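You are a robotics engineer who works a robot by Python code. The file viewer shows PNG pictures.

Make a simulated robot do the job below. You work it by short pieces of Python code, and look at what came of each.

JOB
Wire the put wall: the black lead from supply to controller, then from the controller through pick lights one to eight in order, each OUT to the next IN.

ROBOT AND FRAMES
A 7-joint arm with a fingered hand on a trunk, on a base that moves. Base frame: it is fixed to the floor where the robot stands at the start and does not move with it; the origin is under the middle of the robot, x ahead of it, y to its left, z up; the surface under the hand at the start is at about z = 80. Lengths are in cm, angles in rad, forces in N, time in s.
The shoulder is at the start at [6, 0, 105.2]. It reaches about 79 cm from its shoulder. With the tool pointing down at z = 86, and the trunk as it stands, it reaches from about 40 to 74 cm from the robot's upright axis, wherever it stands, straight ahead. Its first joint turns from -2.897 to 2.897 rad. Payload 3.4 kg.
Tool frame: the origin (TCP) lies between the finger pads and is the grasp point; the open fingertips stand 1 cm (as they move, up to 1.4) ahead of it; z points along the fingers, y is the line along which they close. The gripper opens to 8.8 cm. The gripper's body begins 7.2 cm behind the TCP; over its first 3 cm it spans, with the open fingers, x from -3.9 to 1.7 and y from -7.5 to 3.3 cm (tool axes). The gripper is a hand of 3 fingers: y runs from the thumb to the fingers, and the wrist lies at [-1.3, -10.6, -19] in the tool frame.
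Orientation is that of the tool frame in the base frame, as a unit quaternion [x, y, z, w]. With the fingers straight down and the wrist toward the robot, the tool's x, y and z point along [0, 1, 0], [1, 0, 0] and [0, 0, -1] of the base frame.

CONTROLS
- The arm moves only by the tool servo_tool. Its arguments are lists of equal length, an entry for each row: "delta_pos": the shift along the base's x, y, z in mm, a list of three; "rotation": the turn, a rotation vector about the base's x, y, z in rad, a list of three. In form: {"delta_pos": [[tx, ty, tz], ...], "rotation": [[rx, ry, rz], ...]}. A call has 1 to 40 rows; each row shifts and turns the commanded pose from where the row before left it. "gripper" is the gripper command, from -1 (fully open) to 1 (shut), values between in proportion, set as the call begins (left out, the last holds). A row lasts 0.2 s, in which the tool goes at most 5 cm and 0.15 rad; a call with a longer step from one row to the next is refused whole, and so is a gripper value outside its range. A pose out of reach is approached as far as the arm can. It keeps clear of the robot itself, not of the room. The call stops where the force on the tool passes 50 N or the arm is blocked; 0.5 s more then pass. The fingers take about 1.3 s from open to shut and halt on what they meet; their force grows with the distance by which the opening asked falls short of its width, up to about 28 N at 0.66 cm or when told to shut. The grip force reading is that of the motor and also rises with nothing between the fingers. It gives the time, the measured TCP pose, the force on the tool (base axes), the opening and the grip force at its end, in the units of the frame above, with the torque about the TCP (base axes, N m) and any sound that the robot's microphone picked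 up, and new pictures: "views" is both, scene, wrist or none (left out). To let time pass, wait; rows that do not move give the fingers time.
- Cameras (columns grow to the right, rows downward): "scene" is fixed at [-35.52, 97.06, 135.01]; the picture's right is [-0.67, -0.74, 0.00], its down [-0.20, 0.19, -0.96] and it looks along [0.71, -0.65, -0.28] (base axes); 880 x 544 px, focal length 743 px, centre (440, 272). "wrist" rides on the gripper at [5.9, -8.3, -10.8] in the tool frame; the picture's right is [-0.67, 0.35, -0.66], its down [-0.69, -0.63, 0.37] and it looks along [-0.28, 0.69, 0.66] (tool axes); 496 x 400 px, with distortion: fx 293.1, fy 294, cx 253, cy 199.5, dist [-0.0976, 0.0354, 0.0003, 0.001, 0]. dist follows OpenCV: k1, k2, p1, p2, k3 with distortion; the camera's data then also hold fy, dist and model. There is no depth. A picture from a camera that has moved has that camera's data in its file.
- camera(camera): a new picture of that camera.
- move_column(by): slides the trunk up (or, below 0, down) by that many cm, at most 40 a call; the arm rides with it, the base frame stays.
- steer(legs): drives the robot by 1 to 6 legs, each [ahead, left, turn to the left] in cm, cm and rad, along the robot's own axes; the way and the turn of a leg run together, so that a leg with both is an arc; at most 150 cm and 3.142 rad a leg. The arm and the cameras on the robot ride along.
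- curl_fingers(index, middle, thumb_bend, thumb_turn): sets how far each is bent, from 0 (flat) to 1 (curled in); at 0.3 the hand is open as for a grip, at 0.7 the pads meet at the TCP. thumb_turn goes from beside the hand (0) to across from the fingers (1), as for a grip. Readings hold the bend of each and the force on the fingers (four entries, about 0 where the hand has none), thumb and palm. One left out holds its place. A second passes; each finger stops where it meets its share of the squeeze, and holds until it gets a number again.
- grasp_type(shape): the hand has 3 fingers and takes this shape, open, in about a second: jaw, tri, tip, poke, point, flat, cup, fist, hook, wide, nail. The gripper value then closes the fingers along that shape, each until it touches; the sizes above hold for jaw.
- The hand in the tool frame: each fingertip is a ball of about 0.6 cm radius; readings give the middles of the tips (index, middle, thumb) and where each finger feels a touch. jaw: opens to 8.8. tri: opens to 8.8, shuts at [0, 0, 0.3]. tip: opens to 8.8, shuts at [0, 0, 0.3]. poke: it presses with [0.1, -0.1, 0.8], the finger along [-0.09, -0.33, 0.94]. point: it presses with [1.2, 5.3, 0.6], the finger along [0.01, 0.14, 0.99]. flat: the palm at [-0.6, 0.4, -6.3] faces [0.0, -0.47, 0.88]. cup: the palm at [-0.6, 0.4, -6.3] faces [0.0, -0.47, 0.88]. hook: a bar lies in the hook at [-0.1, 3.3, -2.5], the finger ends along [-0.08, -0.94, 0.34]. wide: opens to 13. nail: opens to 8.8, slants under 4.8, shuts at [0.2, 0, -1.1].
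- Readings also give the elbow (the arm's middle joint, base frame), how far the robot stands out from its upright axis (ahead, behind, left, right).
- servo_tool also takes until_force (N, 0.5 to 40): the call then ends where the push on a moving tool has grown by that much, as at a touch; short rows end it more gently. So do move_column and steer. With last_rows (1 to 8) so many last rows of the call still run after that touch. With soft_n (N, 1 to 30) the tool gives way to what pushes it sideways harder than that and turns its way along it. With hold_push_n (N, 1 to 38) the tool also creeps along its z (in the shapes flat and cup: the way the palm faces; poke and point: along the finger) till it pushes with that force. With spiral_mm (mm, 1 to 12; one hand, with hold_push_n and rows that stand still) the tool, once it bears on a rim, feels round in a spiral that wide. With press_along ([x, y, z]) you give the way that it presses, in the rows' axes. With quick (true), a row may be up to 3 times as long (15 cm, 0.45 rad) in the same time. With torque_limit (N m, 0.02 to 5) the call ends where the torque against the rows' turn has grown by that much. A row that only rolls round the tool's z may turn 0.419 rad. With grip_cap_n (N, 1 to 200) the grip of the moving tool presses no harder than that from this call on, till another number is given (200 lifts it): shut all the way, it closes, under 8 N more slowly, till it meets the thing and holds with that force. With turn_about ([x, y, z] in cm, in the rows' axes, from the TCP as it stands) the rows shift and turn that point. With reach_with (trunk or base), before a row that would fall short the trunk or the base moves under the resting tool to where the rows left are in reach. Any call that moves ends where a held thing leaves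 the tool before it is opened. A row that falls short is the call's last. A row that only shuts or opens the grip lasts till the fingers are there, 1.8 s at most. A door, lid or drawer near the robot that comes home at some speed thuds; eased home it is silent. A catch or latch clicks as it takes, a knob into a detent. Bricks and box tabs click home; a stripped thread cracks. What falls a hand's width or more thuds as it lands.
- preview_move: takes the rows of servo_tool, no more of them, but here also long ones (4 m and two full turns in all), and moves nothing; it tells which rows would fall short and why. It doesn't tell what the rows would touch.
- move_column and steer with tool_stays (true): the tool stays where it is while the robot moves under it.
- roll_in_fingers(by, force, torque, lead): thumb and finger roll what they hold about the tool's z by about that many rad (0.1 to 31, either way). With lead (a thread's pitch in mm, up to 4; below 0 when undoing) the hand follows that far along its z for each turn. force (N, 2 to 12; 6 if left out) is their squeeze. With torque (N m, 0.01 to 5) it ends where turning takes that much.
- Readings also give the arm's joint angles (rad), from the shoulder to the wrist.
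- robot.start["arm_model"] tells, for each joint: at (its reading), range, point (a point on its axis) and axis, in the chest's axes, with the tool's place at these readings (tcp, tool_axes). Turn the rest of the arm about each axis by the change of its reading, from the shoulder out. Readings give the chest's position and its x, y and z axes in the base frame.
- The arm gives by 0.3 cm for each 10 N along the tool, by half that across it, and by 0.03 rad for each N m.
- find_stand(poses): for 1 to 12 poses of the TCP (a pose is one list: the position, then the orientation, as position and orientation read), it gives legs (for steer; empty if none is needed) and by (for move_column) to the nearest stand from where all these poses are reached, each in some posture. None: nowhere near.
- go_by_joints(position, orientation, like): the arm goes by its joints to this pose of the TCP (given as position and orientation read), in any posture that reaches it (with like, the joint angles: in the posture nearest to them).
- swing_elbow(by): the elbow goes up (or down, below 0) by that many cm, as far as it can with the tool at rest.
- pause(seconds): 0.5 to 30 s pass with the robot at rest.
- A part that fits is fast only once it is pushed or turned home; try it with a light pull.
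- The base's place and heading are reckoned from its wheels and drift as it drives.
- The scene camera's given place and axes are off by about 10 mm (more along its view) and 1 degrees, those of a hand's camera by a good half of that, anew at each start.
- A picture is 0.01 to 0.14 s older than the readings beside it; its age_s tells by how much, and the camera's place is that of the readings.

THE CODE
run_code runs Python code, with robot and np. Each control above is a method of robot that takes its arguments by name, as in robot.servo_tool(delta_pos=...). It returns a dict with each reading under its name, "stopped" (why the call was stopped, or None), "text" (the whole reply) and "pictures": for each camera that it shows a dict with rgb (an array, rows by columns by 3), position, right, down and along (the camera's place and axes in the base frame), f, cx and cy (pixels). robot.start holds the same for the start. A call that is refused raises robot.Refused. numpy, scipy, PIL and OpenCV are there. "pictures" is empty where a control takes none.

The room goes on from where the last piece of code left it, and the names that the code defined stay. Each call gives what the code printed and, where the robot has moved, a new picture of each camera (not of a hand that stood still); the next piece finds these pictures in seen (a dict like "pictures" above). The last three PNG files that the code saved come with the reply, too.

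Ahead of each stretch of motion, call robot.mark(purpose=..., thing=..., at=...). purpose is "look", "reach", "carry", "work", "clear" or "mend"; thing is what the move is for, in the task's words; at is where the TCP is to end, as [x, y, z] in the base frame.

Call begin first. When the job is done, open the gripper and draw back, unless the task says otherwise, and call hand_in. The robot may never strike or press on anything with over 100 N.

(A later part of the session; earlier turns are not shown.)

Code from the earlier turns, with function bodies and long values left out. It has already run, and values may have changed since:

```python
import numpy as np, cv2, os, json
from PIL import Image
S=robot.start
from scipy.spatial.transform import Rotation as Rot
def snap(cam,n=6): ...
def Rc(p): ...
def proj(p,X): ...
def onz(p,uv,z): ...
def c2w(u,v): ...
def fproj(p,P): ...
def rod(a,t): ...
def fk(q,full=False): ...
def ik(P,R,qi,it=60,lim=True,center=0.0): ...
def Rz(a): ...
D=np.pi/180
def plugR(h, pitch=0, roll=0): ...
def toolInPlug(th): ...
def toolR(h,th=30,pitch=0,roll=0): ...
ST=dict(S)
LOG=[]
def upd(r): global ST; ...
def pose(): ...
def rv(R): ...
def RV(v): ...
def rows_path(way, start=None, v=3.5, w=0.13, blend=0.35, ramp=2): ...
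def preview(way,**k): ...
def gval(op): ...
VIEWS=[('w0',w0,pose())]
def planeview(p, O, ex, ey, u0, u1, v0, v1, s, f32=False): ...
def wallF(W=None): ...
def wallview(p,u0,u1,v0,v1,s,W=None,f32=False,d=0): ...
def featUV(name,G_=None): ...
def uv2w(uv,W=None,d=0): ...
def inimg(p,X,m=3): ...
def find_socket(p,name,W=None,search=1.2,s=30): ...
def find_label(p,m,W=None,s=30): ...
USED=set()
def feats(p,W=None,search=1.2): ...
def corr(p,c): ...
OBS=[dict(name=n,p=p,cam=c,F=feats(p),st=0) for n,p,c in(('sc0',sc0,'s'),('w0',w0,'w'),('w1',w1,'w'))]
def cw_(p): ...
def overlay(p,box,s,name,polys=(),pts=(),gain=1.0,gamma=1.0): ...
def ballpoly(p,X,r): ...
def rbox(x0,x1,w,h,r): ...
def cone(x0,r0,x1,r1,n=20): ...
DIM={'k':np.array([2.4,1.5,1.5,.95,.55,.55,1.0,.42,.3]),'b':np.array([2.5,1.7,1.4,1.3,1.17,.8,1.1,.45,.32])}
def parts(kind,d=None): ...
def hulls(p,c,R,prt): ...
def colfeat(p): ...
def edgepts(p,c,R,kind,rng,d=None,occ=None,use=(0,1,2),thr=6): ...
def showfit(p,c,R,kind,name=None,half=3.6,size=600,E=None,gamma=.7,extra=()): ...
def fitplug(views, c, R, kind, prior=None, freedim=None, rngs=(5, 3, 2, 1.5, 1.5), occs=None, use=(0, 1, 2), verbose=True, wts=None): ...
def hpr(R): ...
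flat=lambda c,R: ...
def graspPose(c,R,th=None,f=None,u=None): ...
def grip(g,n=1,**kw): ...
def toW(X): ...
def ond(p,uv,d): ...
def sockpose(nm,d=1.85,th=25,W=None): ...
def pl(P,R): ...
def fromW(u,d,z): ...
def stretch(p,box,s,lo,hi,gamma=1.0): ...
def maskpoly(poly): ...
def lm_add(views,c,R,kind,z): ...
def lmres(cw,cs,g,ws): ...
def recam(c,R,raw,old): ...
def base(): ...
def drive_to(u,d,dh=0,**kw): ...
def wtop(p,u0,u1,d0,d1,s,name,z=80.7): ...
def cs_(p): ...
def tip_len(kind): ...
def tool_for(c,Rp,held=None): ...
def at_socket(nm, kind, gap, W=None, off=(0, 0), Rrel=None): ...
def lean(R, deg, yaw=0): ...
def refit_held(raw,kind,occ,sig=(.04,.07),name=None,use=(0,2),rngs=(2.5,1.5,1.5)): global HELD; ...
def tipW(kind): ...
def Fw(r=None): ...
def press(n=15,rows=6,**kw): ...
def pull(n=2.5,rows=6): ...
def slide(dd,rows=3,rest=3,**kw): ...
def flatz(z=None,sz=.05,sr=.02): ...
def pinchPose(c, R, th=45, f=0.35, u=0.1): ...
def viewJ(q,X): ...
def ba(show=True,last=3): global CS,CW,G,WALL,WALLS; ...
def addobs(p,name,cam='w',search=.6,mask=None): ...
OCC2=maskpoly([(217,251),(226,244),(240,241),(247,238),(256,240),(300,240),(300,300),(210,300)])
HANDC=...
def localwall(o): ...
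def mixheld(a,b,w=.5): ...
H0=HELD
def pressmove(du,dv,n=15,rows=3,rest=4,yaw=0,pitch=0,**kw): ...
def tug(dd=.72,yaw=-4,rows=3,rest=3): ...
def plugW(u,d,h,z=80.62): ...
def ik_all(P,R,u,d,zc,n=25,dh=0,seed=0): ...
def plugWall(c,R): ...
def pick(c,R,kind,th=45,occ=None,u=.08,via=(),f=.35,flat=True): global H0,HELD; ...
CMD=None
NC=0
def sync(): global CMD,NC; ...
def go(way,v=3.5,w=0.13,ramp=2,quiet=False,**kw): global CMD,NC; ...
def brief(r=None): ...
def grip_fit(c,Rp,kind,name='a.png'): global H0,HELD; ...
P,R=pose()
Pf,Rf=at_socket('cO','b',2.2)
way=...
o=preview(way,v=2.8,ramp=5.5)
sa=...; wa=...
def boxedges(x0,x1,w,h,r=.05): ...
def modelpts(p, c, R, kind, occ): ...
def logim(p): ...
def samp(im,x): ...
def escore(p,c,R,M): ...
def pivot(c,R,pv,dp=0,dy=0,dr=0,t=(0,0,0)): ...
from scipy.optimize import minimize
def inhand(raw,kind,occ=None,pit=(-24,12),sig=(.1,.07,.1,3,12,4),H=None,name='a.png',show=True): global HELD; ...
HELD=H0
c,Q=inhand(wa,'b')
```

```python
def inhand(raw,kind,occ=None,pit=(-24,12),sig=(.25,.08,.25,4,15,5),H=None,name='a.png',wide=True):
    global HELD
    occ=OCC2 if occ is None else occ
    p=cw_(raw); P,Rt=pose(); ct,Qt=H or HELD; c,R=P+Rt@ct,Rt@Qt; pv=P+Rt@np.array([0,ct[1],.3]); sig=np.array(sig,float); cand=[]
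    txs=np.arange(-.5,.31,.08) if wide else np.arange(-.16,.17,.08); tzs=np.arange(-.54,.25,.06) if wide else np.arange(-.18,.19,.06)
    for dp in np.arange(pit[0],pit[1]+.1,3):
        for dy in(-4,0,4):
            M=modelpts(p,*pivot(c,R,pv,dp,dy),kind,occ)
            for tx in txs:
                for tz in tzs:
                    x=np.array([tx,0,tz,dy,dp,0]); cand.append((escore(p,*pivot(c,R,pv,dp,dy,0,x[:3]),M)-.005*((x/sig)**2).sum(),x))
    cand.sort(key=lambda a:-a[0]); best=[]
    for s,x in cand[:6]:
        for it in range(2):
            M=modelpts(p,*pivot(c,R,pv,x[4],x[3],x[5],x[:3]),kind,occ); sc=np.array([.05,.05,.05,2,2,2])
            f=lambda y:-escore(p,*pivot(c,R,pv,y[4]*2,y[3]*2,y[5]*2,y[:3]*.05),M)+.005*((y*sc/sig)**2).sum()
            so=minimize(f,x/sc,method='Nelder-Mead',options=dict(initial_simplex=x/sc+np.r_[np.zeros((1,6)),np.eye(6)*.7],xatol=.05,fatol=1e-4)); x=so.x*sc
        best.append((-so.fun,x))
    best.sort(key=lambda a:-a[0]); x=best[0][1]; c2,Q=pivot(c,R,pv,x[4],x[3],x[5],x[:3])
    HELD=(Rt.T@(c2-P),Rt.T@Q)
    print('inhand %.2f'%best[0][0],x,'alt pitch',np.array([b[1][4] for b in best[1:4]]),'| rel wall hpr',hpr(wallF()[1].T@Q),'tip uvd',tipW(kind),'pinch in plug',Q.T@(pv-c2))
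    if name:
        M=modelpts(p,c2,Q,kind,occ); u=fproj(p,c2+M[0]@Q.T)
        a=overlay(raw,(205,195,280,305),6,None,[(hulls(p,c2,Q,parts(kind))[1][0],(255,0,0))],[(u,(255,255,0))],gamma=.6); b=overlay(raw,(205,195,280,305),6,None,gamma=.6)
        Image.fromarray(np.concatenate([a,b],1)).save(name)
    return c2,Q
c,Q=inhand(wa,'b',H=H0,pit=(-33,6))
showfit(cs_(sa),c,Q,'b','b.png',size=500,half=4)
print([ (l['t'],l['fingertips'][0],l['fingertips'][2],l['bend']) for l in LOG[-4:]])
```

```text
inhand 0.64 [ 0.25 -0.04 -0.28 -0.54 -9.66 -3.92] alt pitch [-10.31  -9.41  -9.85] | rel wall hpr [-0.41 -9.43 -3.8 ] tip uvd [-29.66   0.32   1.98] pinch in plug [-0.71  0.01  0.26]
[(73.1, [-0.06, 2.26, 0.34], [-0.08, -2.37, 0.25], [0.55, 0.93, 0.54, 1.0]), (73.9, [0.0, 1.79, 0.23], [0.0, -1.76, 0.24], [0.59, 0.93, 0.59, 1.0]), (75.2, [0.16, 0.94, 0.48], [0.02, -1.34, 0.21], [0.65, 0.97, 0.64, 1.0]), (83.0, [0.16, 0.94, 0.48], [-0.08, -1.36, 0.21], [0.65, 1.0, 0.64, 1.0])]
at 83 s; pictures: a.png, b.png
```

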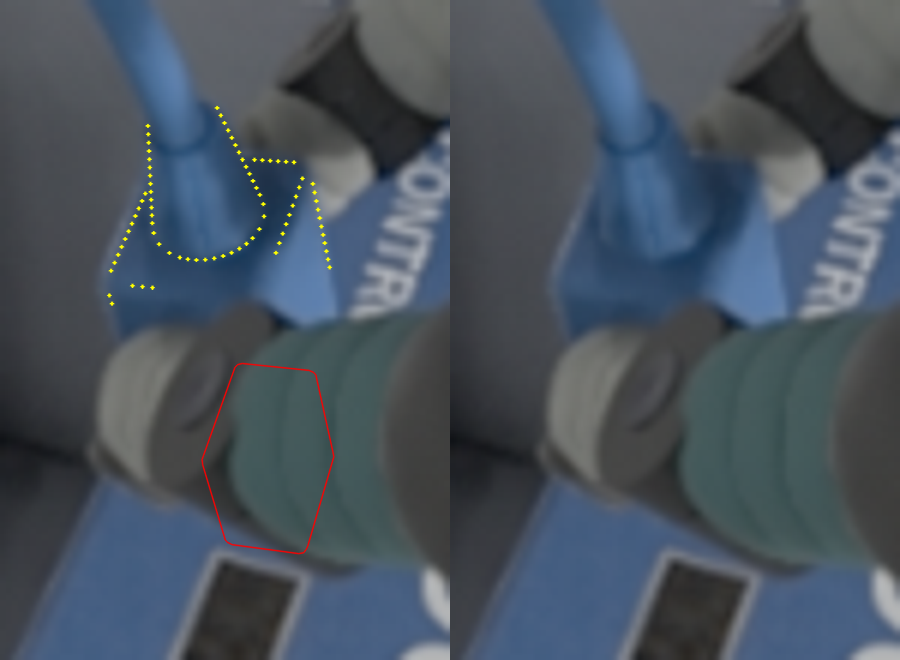

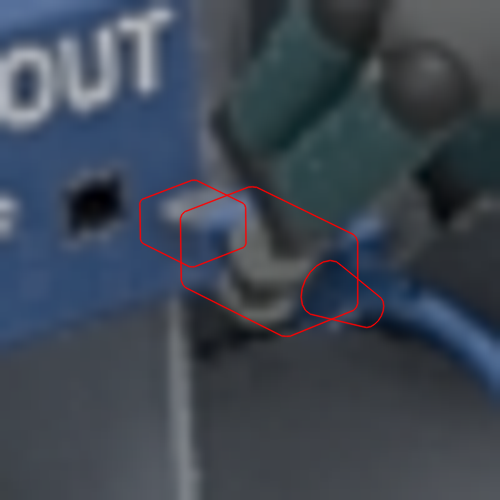

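```python
def find_socket(p,name,W=None,search=1.2,s=30):
    c=featUV(name); hw,hh=(.3,.3) if name[1]=='P' else (.61,.43)
    if not inimg(p,np.array([uv2w(c+[a,b],W) for a in(-1,1) for b in(-.8,.8)])): return None
    r=search+1.3
    im=wallview(p,c[0]-r,c[0]+r,c[1]-r,c[1]+r,s,W,True)
    g=im[...,2] if name[0] in 'cs' else im.mean(2)
    i1=cv2.blur(g,(int(2*hw*.9*s)|1,int(2*hh*.9*s)|1))
    gm=np.minimum(g,np.median(g)*1.3); o=cv2.blur(gm,(int(2*(hw+.3)*s)|1,int(2*(hh+.3)*s)|1))
    sc=(o-i1); n=g.shape[0]; yy,xx=np.mgrid[:n,:n]
    sc[(np.abs(xx-n/2)>search*s)|(np.abs(yy-n/2)>search*s)]=-1e3
    y,x=np.unravel_index(sc.argmax(),sc.shape)
    if sc[y,x]<2: return None
    box=lambda a,b:(np.abs(xx-x)<(hw+a)*s)&(np.abs(yy-y)<(hh+b)*s)
    for it in range(4):
        inn=box(.14,.14); ring=box(.5,.45)&~box(.25,.25)
        bg=np.median(g[ring]); lo=np.median(g[box(-.15,-.15)])
        if bg-lo<4: return None
        wgt=np.clip((bg-g)/(bg-lo+1e-6)-.2,0,.5)*inn
        if wgt.sum()<1: return None
        x=(wgt*xx).sum()/wgt.sum(); y=(wgt*yy).sum()/wgt.sum()
    area=wgt.sum()*2/s/s; ex=4*hw*hh*(.78 if name[1]=='P' else 1)
    col=np.ptp(np.percentile(im[ring],[8,92],axis=0),axis=0).max()
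    if not(.7<area/ex<1.4) or col>22 : return None
    uv=c+[(x+.5)/s-r, r-(y+.5)/s]
    return proj(p,uv2w(uv,W))
OBS.pop(); oa=addobs(wa,'wcO',mask=HANDC); ba(last=1); WL=localwall(oa)
CAMT=lambda: pose()[1].T@(cw_(wa)['position']-pose()[0])
camT=CAMT(); print(camT)
def set_y(y):
    global HELD
    v=HELD[0]-camT; HELD=(HELD[0]+v*(y-HELD[0][1])/v[1],HELD[1])
set_y(-.08); print('tip',tipW('b'))
robot.mark(purpose='work',thing='blue plug into controller OUT',at=at_socket('cO','b',-1.2)[0].tolist())
go([at_socket('cO','b',1.0,WL)],v=.8,ramp=1,grip_cap_n=200)
wa=snap('wrist'); c,Q=inhand(wa,'b',pit=(-6,6),wide=False,sig=(.1,.04,.1,3,6,3))
```

```text
wcO 
CW [0.05 0.79 0.37] [-0.12  0.41 -0.24] WALL [ 73.64  10.51 100.3 ] 10.61
  w13 1 mean [-0.47  0.02] chi 0.25
[  5.32  -8.57 -10.09]
tip [-29.55   0.36   2.13]
t 84.3 pos [64.04, 38.73, 100.73] F [0.1, 0.1, -0.5] open 1.0 ff [11.4, 0.1, 11.3] q [-0.7   1.27 -1.4   1.35  2.19  1.53 -2.45] elb z 117.49   [[0.04, 0.68, 0.35], None, [-0.01, -0.89, 0.17]]
   err [-0.04 -0.03 -0.01] [-0.    0.09  0.11]
inhand 0.49 [ 0.1   0.01  0.19 -1.17 -0.41 -0.67] alt pitch [-0.09  0.11 -0.26] | rel wall hpr [-1.06 -0.32 -0.65] tip uvd [-29.43   0.2    0.94] pinch in plug [-0.67 -0.04 -0.  ]
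at 85 s; pictures: scene, wrist, a.png
```

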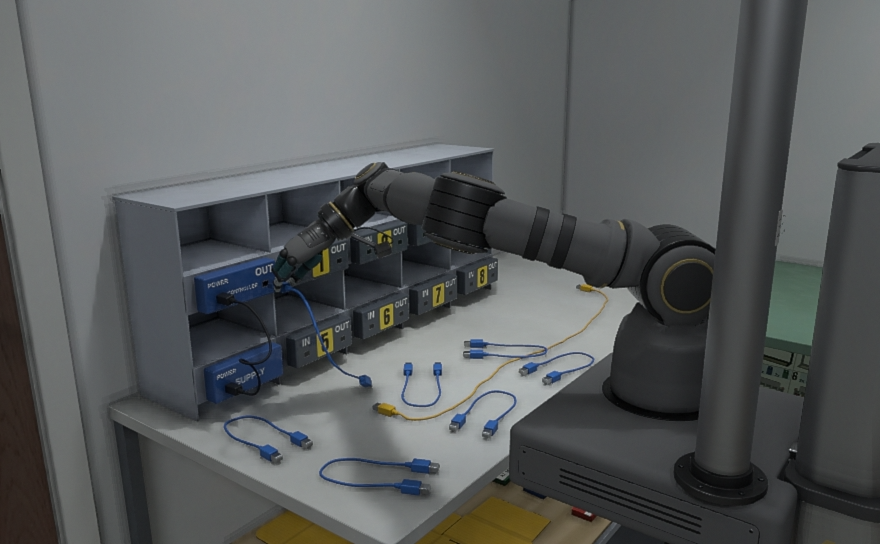

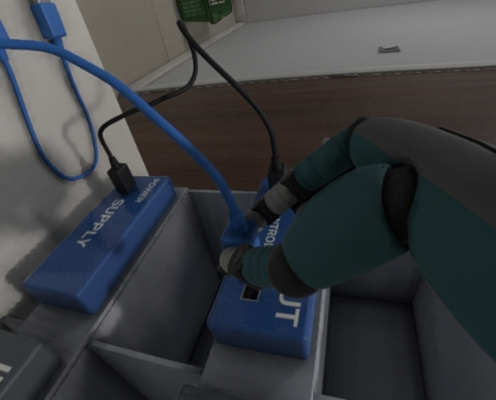

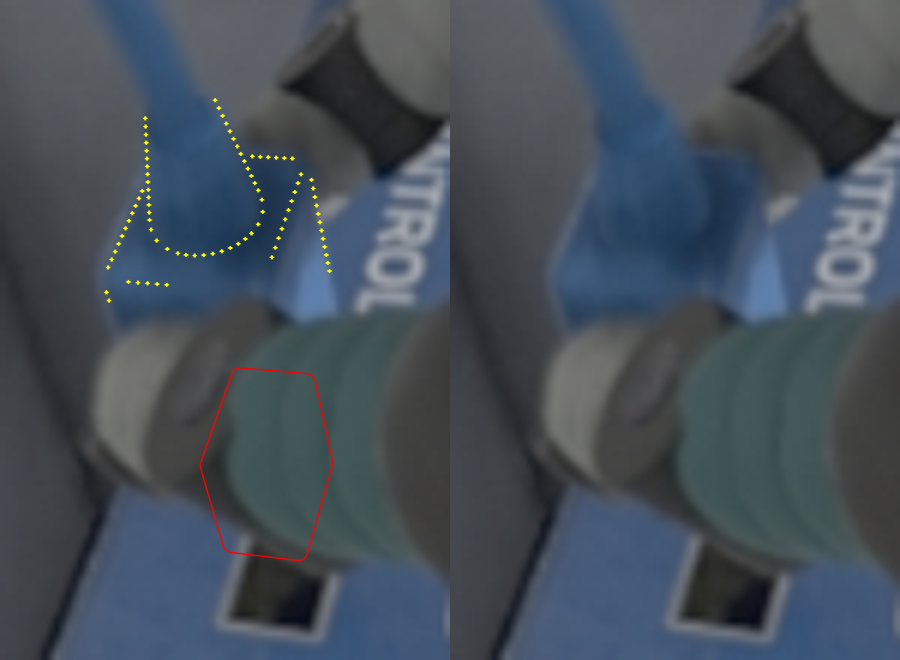

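```python
ms=[]
for nm,p_,(P_,R_) in VIEWS+[('S',S['pictures']['wrist'],(np.array(S['position']),Rot.from_quat(S['orientation']).as_matrix()))]:
    ms.append(np.r_[R_.T@(p_['position']-P_),rv(R_.T@Rc(p_))]); print(nm,np.round(ms[-1],4).tolist())
ms=np.array(ms); MT=np.median(ms[:,:3],0); MR=RV(np.median(ms[:,3:],0))
def picpose(p):
    R=Rc(p)@MR.T; return p['position']-R@MT,R
def snap(cam,n=6):
    global ST
    ps=[robot.camera(camera=cam)['pictures'][cam] for i in range(n)]
    p=dict(ps[-1]); p['f32']=np.mean([q['rgb'].astype(np.float32) for q in ps],0); p['rgb']=np.clip(p['f32']+.5,0,255).astype(np.uint8)
    if cam=='wrist':
        pp=np.array([q['position'] for q in ps]); p['position']=pp.mean(0); p['spread']=np.ptp(pp,axis=0)
        for k in('right','down','along'): p[k]=np.mean([q[k] for q in ps],0)
        P,R=picpose(p); ST=dict(ST); ST['position']=P.round(3).tolist(); ST['orientation']=Rot.from_matrix(R).as_quat().tolist()
    return p
print(picpose(wa)[0],pose()[0]); wb=snap('wrist'); print(pose()[0],wb['spread'])
po=oa['p']; print(picpose(po)[0])
im=wallview(cw_(po),-32,-27,-2.5,2.5,100); cv2.rectangle(im,(189,207),(311,293),(255,0,0),1); Image.fromarray(im).save('b.png')
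camT=pose()[1].T@(cw_(wb)['position']-pose()[0]); print(camT)
c,Q=inhand(wb,'b',pit=(-6,6),wide=True,sig=(.2,.04,.2,3,6,3))
```

```text
w0 [5.8448, -8.3552, -10.7265, -0.726, 0.8207, 2.2819]
w1 [5.8124, -8.3681, -10.8145, -0.7226, 0.8199, 2.2818]
w2 [5.9795, -8.2717, -10.9113, -0.7251, 0.8158, 2.2845]
w5 [6.0118, -8.3642, -10.7214, -0.7253, 0.8202, 2.2812]
S [5.8448, -8.3552, -10.7265, -0.726, 0.8207, 2.2819]
[ 64.13  38.73 100.71] [ 64.04  38.73 100.73]
[ 64.08  38.71 100.74] [0. 0. 0.]
[ 62.95  38.62 100.34]
[  5.17  -8.57 -10.22]
inhand 0.51 [-0.18  0.    0.01  1.21  3.29  2.42] alt pitch [1.95 1.97 2.04] | rel wall hpr [0.02 2.93 1.75] tip uvd [-29.47   0.04   1.08] pinch in plug [-0.49 -0.03  0.01]
at 85 s; pictures: b.png, a.png
```

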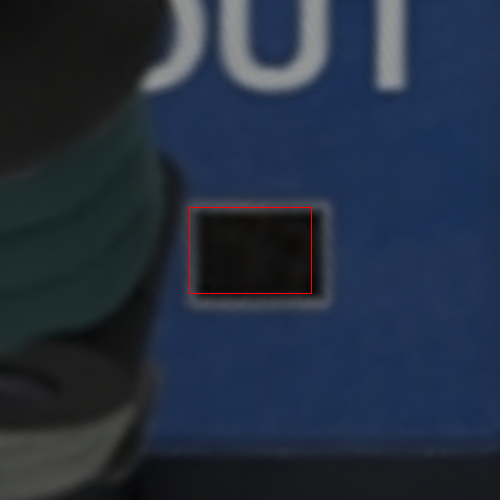

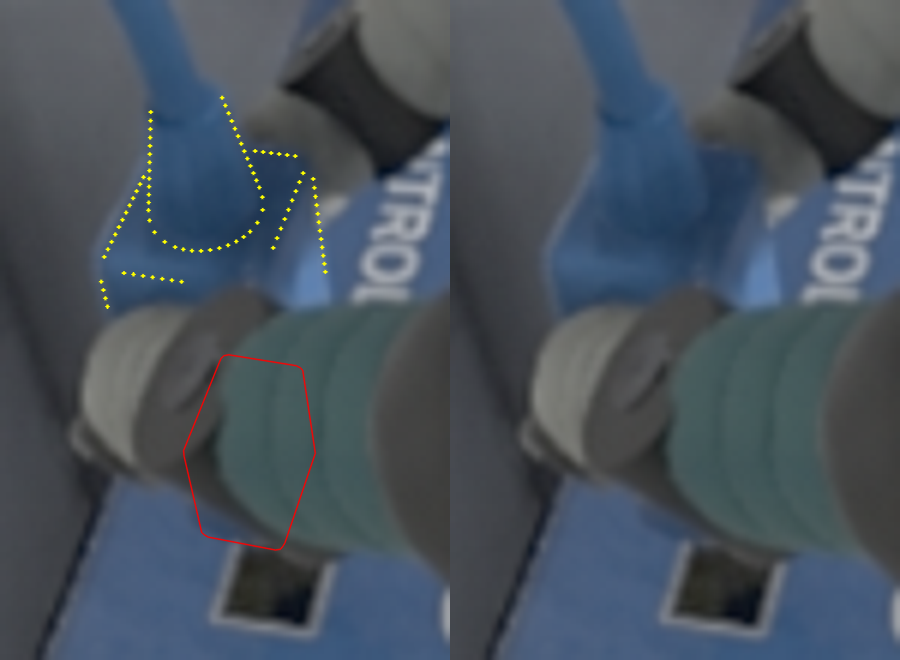

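```python
MT=np.array([5.9,-8.33,-10.78])
def find_socket(p,name,W=None,search=1.2,s=30):
    c=featUV(name); hw,hh=(.3,.3) if name[1]=='P' else (.61,.43)
    if not inimg(p,np.array([uv2w(c+[a,b],W) for a in(-1,1) for b in(-.8,.8)])): return None
    r=search+1.3
    im=wallview(p,c[0]-r,c[0]+r,c[1]-r,c[1]+r,s,W,True)
    g=im[...,2] if name[0] in 'cs' else im.mean(2)
    i1=cv2.blur(g,(int(2*hw*.9*s)|1,int(2*hh*.9*s)|1))
    gm=np.minimum(g,np.median(g)*1.3); o=cv2.blur(gm,(int(2*(hw+.2)*s)|1,int(2*(hh+.2)*s)|1))
    sc=(o-i1); n=g.shape[0]; yy,xx=np.mgrid[:n,:n]
    sc[(np.abs(xx-n/2)>search*s)|(np.abs(yy-n/2)>search*s)]=-1e3
    y,x=np.unravel_index(sc.argmax(),sc.shape)
    if sc[y,x]<2: return None
    box=lambda a,b:(np.abs(xx-x)<(hw+a)*s)&(np.abs(yy-y)<(hh+b)*s)
    px=np.linalg.norm(uv2w(c,W)-p['position'])/p['f']; mg=np.clip(px*1.6,.06,.16)
    for it in range(4):
        inn=box(mg,mg); ring=box(.5,.45)&~box(.25,.25)
        bg=np.median(g[ring]); lo=np.median(g[box(-.15,-.15)])
        if bg-lo<4: return None
        wgt=np.clip((bg-g)/(bg-lo+1e-6)-.2,0,.5)*inn
        if wgt.sum()<1: return None
        x=(wgt*xx).sum()/wgt.sum(); y=(wgt*yy).sum()/wgt.sum()
    area=wgt.sum()*2/s/s; ex=4*hw*hh*(.78 if name[1]=='P' else 1)
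    leak=(g[box(mg+.05,mg+.05)&~box(mg-.03,mg-.03)]<(bg+lo)/2).mean()
    if not(.75<area/ex<1.3) or leak>.15 : return None
    uv=c+[(x+.5)/s-r, r-(y+.5)/s]
    return proj(p,uv2w(uv,W))
OBS.pop(); oa=addobs(po,'wcO',mask=HANDC); ba(last=1); WL=localwall(oa)
r=robot.camera(camera='wrist'); print([k for k in r])
o=upd(robot.pause(seconds=.5)); brief(o); print(o['fingertips'])
wb=snap('wrist',8); sb=snap('scene',8); camT=pose()[1].T@(cw_(wb)['position']-pose()[0])
OCC3=maskpoly([(215,251),(222,245),(236,244),(245,241),(252,243),(300,240),(300,300),(265,290),(240,279),(215,274)])
c,Q=inhand(wb,'b',occ=OCC3,pit=(-6,6),wide=False,sig=(.2,.04,.2,3,6,3))
showfit(cs_(sb),c,Q,'b','b.png',size=500,half=4);
```

```text
wcO cO
CW [0.05 0.79 0.39] [-0.12  0.41 -0.24] WALL [ 73.65  10.5  100.29] 10.6
  wcO 1 mean [ 0.99 -0.79] chi 0.67
local shift u,v,d [ 0.05 -0.04 -0.02]
['stopped', 'text', 'taken', 'pictures']
t 85.9 pos [64.09, 38.75, 100.77] F [0.25, 0.5, -0.38] open 0.98 ff [11.0, 0.0, 11.1] q [-0.7   1.27 -1.4   1.35  2.19  1.53 -2.45] elb z 117.49   [[0.02, 0.79, 0.37], None, [0.14, -0.83, 0.21]]
[[0.14, 1.1, 0.38], [-0.72, -0.19, -4.95], [0.02, -1.17, 0.21]]
inhand 0.54 [-0.09  0.    0.02  0.46  0.64  0.64] alt pitch [0.57 0.58 1.72] | rel wall hpr [0.5  3.55 2.41] tip uvd [-29.48   0.02   1.12] pinch in plug [-0.4  -0.01 -0.01]
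at 86 s; pictures: scene, wrist, a.png, b.png
```

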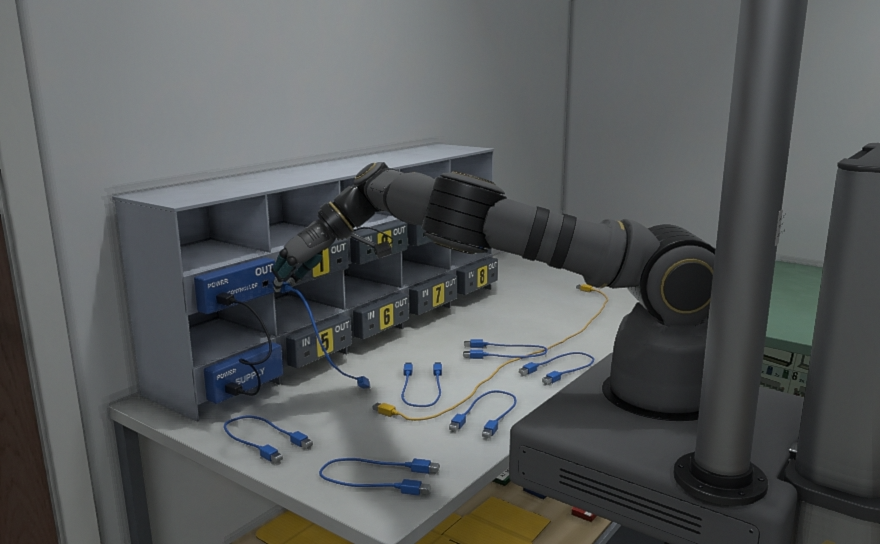

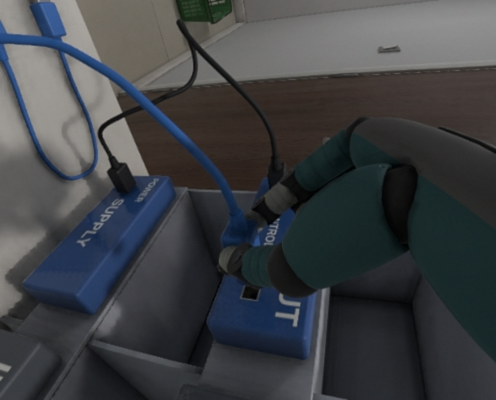

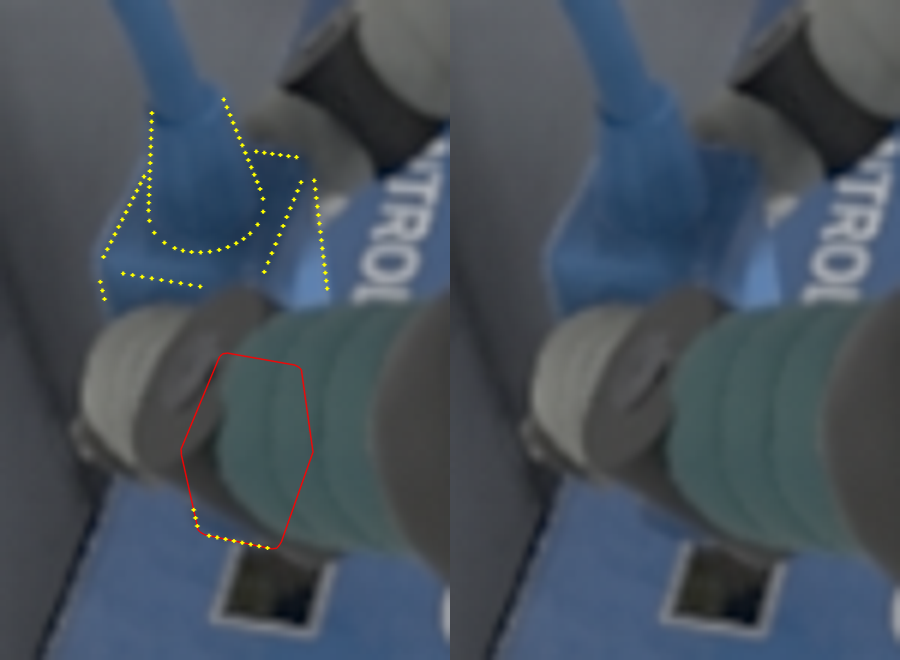

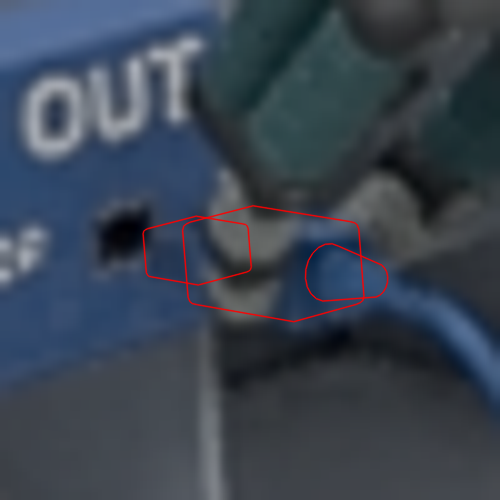

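```python
P,R=pose(); c,Q=pivot(c,Q,c+Q[:,0]*1.5,-2,0,-1.5); HELD=(R.T@(c-P),R.T@Q); print(tipW('b'))
sync()
go([at_socket('cO','b',.6,WL),at_socket('cO','b',-.9,WL)],v=.4,ramp=1,until_force=3)
print('tip',tipW('b'),'F',Fw())
wb=snap('wrist'); c,Q=inhand(wb,'b',occ=OCC2,pit=(-9,9),wide=False,sig=(.2,.1,.2,3,6,3))
```

```text
[-29.48   0.05   1.12]
t 87.8 pos [65.8, 38.87, 100.53] F [0.1, 0.2, 0.4] open 0.91 ff [15.4, 0.1, 15.7] q [-0.66  1.28 -1.39  1.27  2.19  1.48 -2.44] elb z 117.07 STOP stopped in row 7: the force on the tool changed by as much as was aske  [[0.21, 0.8, 0.39], None, [0.16, -0.76, 0.16]]
   err [-0.35 -0.19 -0.02] [-0.08  0.14  0.03]
tip [-29.32  -0.07  -0.54] F [-0.18  0.4  -0.14]
inhand 0.52 [-0.15  0.    0.    0.23 -3.15  2.77] alt pitch [-3.17 -4.75 -4.58] | rel wall hpr [ 0.2  -2.94  2.62] tip uvd [-29.54  -0.04  -0.27] pinch in plug [-0.25 -0.01  0.05]
at 88 s; pictures: scene, wrist, a.png
```

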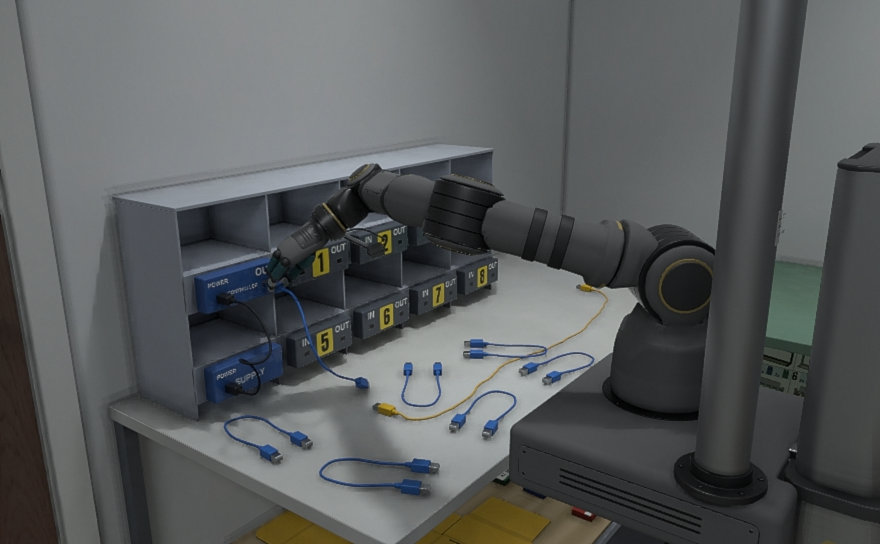

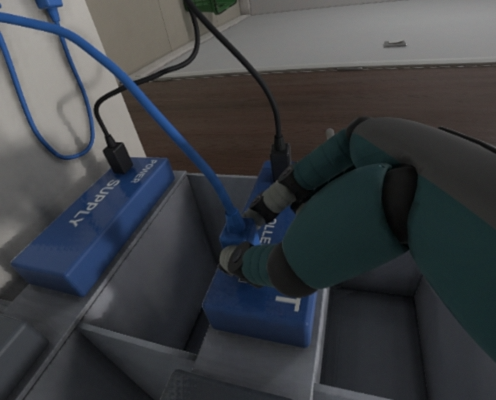

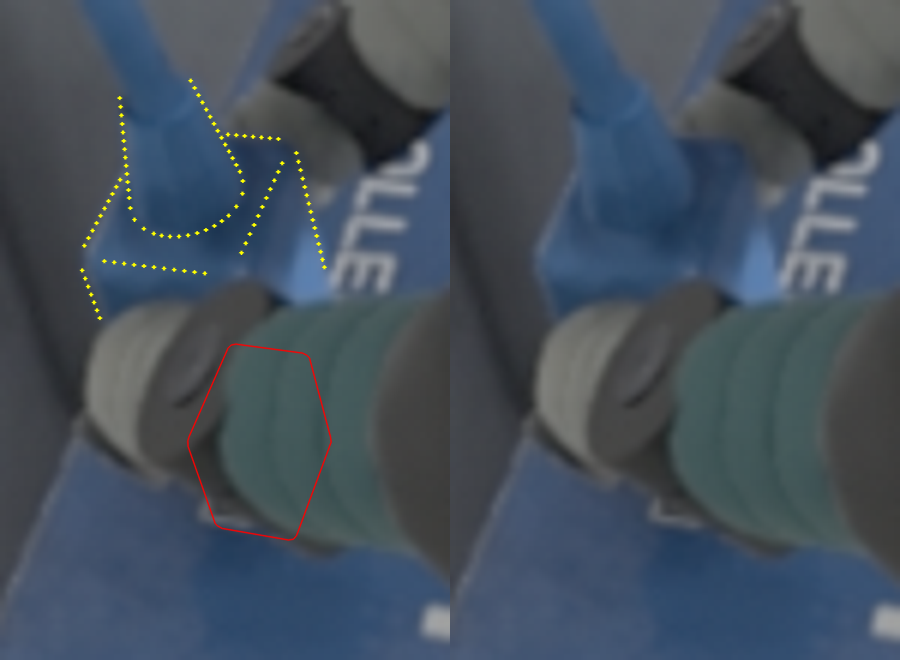

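```python
o=press(13,3,spiral_mm=3); print([l for l in o['text'].split('\n') if 'spiral' in l or 'touch' in l.lower()[:40]])
print('tip',tipW('b'),'F',Fw())
wb=snap('wrist'); c,Q=inhand(wb,'b',occ=OCC2,pit=(-12,12),wide=True,sig=(.3,.1,.3,4,8,3))
```

```text
t 94.0 pos [66.27, 39.21, 100.63] F [-6.61, -0.72, -0.48] open 0.9 ff [27.0, 0.0, 27.3] q [-0.59  1.29 -1.38  1.14  2.14  1.48 -2.35] elb z 116.88 STOP stopped in row 3: it sank and bears again, or is held from two sides;   [[0.01, 0.82, 0.36], None, [0.04, -0.8, 0.21]]
    {'the tool went since the first touch': [0.63, 0.08, 0.07]}
['touch: [[0.01, 0.82, 0.36], -, [0.04, -0.8, 0.21]]', 'the tool went since the first touch: [0.63, 0.08, 0.07]']
tip [-29.62   0.04  -0.9 ] F [-0.51 -0.48  6.63]
inhand 0.47 [-0.15 -0.01  0.06  1.1   6.28 -0.08] alt pitch [3.65 4.09 1.64] | rel wall hpr [2.14 6.45 1.58] tip uvd [-29.54  -0.36  -0.8 ] pinch in plug [-0.1   0.01  0.  ]
at 94 s; pictures: scene, wrist, a.png
```

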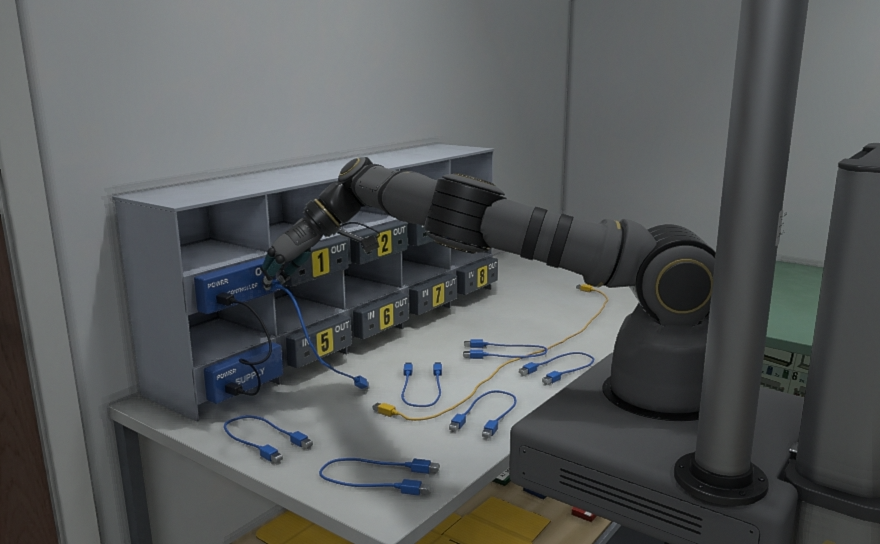

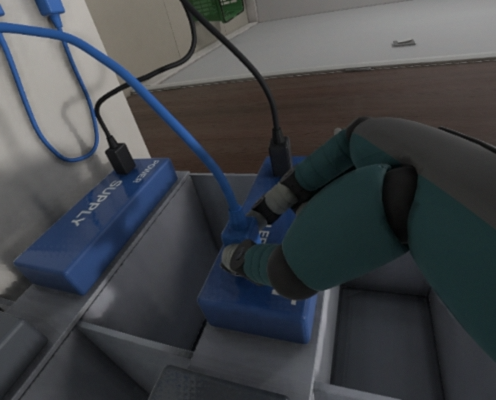

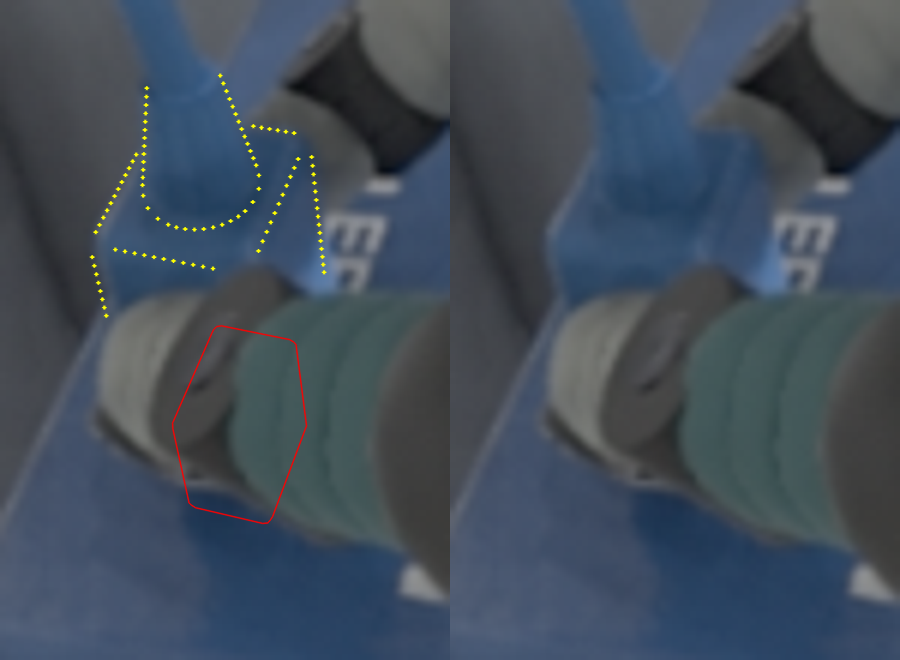

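```python
def toolrel(R=None): return hpr(wallF()[1].T@(pose()[1] if R is None else R)@toolInPlug(45).T)
for l in LOG[-3:]: print(toolrel(Rot.from_quat(l['orientation']).as_matrix()),toW(l['position']),l['moment'],l['contact_force'])
o=pressmove(0.0,-.15,17,rows=2,rest=8,yaw=1)
print('tip',tipW('b'),'F',Fw(),toolrel())
wb=snap('wrist'); c,Q=inhand(wb,'b',occ=OCC2,pit=(-12,6),wide=False,sig=(.2,.1,.15,4,6,3))
```

```text
[1.74 9.34 6.11] [-29.53   4.2  100.77] [-0.04, 0.0, 0.01] [-0.2, -0.1, -0.9]
[1.07 7.92 4.98] [-29.33   2.5  100.53] [0.01, 0.01, -0.03] [0.1, 0.2, 0.4]
[ 1.68 10.91  4.  ] [-29.58   1.97 100.63] [0.04, 0.01, 0.0] [-3.9, -0.3, -0.5]
t 96.4 pos [66.79, 39.18, 100.52] F [-11.35, -3.47, 0.0] open 0.91 ff [27.1, 0.0, 28.2] q [-0.54  1.3  -1.36  1.06  2.13  1.48 -2.33] elb z 116.54  HEARD snap [[0.05, 0.78, 0.26], None, [0.24, -0.7, 0.22]]
tip [-29.59  -0.32  -1.23] F [ 1.32  0.   11.79] [ 2.69 11.23  3.84]
inhand 0.50 [-0.12  0.   -0.04  0.7  -1.45  0.97] alt pitch [-2.06 -2.35 -1.24] | rel wall hpr [3.89 5.08 2.51] tip uvd [-29.7   -0.04  -1.19] pinch in plug [ 0.02 -0.    0.04]
at 96 s; pictures: scene, wrist, a.png
```

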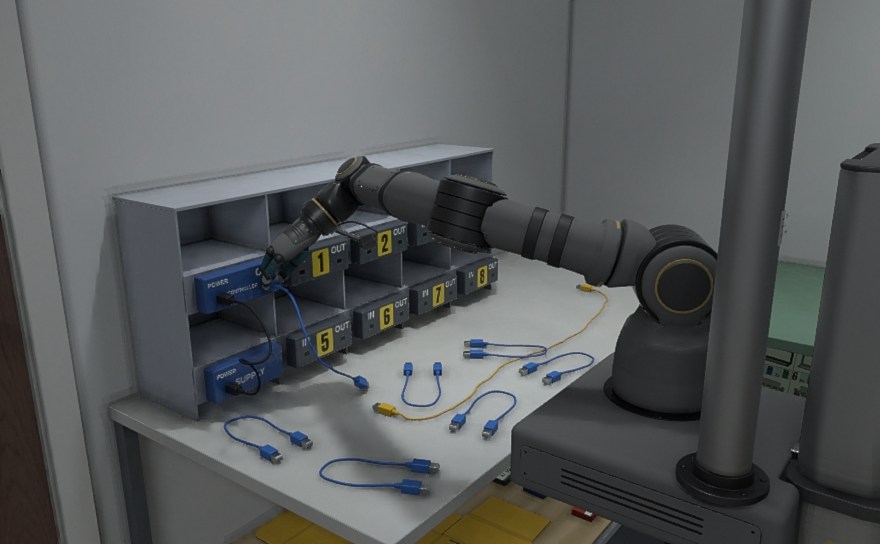

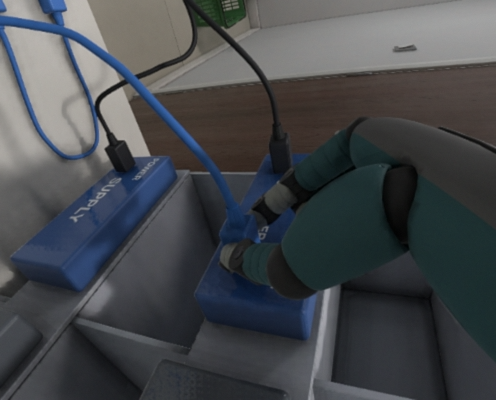

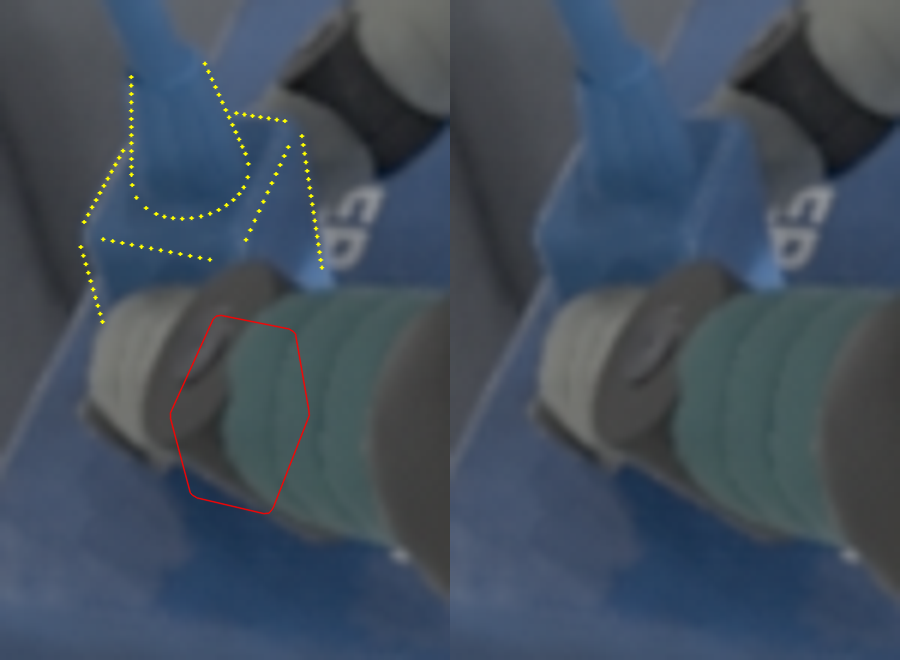

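```python
tug(.95,-1); USED.add('cO')
sb=snap('scene',10)
overlay(sb,(335,360,385,405),16,'a.png',gamma=.7)
print(toW(onz(cs_(sb),(361.5,382),81)),toW(onz(cs_(sb),(361.5,382),82)))
```

```text
t 97.6 pos [66.66, 39.17, 100.48] F [1.41, -1.33, 2.25] open 0.89 ff [25.4, 0.0, 27.5] q [-0.58  1.29 -1.37  1.13  2.13  1.47 -2.35] elb z 116.77   [[0.1, 0.83, 0.28], None, [-0.13, -0.78, 0.17]]
F(u,v,d) [ 1.57  2.25 -1.14]
[-17.85   9.57  81.  ] [-19.43  11.08  82.  ]
at 98 s; pictures: scene, wrist, a.png
```

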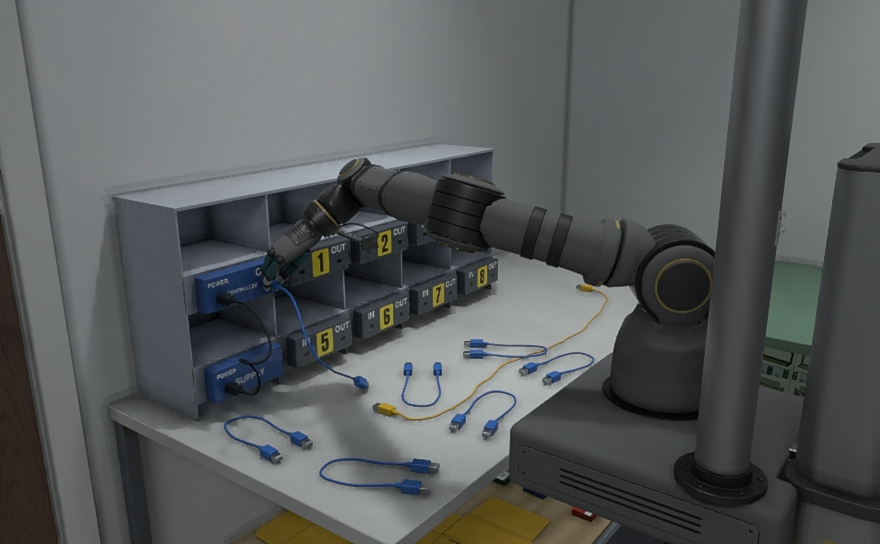

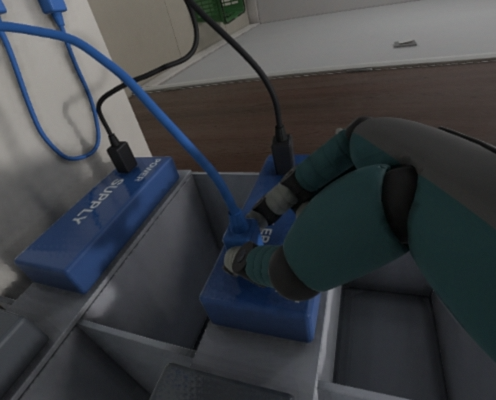

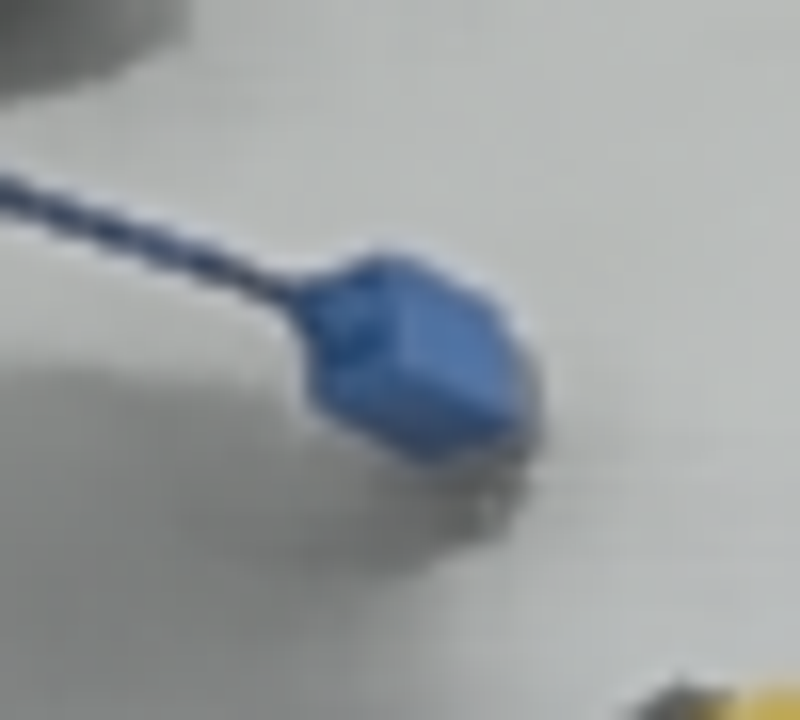

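```python
tug(.17,0,1,3)
ZT=79.98
def lowest(c,R,kind='b'): return min((c+q@R.T)[:,2].min() for q in parts(kind)[:2])
def ontable(sz=.05): return lambda c,R:np.r_[(lowest(c,R)-ZT)/sz]
def chroma(p,kind):
    f=p['f32']; 
    return (f[...,2]-f[...,0])/(f.mean(2)+15) if kind=='b' else (f[...,0]-f[...,2])/(f.mean(2)+15)
def search_pose(views,uv,kind,hs,ps,rs,zoff=0,top=5,occs=None):
    # coarse search over orientations with the plug touching the table; views[0] holds pixel uv
    cand=[]; Rw=wallF()[1]
    for h in hs:
        for pt in ps:
            for r in rs:
                R=Rw@plugR(h,pt,r); z=ZT+zoff-lowest(np.zeros(3),R); c=onz(views[0],np.array(uv,float),z)
                M=modelpts(views[0],c,R,kind,None if occs is None else occs[0]); k=np.linalg.norm(c-views[0]['position'])/views[0]['f']
                b=max((escore(views[0],c+k*(views[0]['right']*a+views[0]['down']*bb),R,M),a,bb) for a in(-1,0,1) for bb in(-1,0,1))
                cand.append((b[0],c+k*(views[0]['right']*b[1]+views[0]['down']*b[2]),R))
    cand.sort(key=lambda a:-a[0]); return cand[:top]
def refine(views,c,R,kind,prior=None,occs=None,step=.08,astep=4,its=2,wts=None):
    for it in range(its):
        Ms=[modelpts(p,c,R,kind,None if occs is None else occs[i]) for i,p in enumerate(views)]
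        wv=np.array(wts if wts else [1]*len(views),float); wv/=wv.sum()
        def f(y):
            cc,Q=c+y[:3]*step,R@RV(y[3:]*astep*D)
            return -sum(w_*escore(p,cc,Q,M) for p,M,w_ in zip(views,Ms,wv))+(.005*(prior(cc,Q)**2).sum() if prior else 0)
        so=minimize(f,np.zeros(6),method='Nelder-Mead',options=dict(initial_simplex=np.r_[np.zeros((1,6)),np.eye(6)],xatol=.05,fatol=1e-4,maxfev=500))
        c,R=c+so.x[:3]*step,R@RV(so.x[3:]*astep*D)
    return -so.fun,c,R
def pw_(c,R): return 'uvd %s z %.2f hpr %s'%(toW(c)[:2],c[2],hpr(wallF()[1].T@R))
sb=snap('scene',12); ps=cs_(sb)
import time; t0=time.time()
cand=search_pose([ps],(361,382),'b',range(-120,-40,12),range(10,61,10),range(-90,90,15),top=8); print(time.time()-t0)
out=[refine([ps],c,R,'b',ontable(.1)) for s,c,R in cand]; out.sort(key=lambda a:-a[0])
for s,c,R in out: print(round(s,2),pw_(c,R))
Image.fromarray(np.concatenate([showfit(ps,c,R,'b',size=360,half=2.8) for s,c,R in out[:4]],1)).save('a.png')
```

```text
t 98.7 pos [66.53, 39.1, 100.46] F [5.58, -0.9, 1.94] open 0.89 ff [25.2, 0.0, 27.1] q [-0.59  1.29 -1.37  1.14  2.13  1.47 -2.36] elb z 117.1   [[-0.05, 0.79, 0.26], None, [-0.12, -0.78, 0.25]]
F(u,v,d) [ 1.91  1.94 -5.32]
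4.0663957595825195
0.83 uvd [-19.68  11.  ] z 82.03 hpr [-78.66  40.57 -88.36]
0.82 uvd [-19.42  10.75] z 81.93 hpr [-79.56  37.45  64.66]
0.82 uvd [-19.55  10.86] z 82.02 hpr [-79.69  36.97  61.31]
0.81 uvd [-19.44  10.77] z 81.95 hpr [-79.67  37.06  62.64]
0.8 uvd [-19.68  11.  ] z 82.01 hpr [-78.97  42.23 -87.74]
0.8 uvd [-19.52  10.8 ] z 81.99 hpr [-76.74  37.46 -97.2 ]
0.8 uvd [-19.37  10.64] z 81.90 hpr [-75.54  38.6  -18.32]
0.79 uvd [-19.44  10.74] z 81.91 hpr [-76.23  40.12 -15.99]
at 99 s; pictures: scene, wrist, a.png
```

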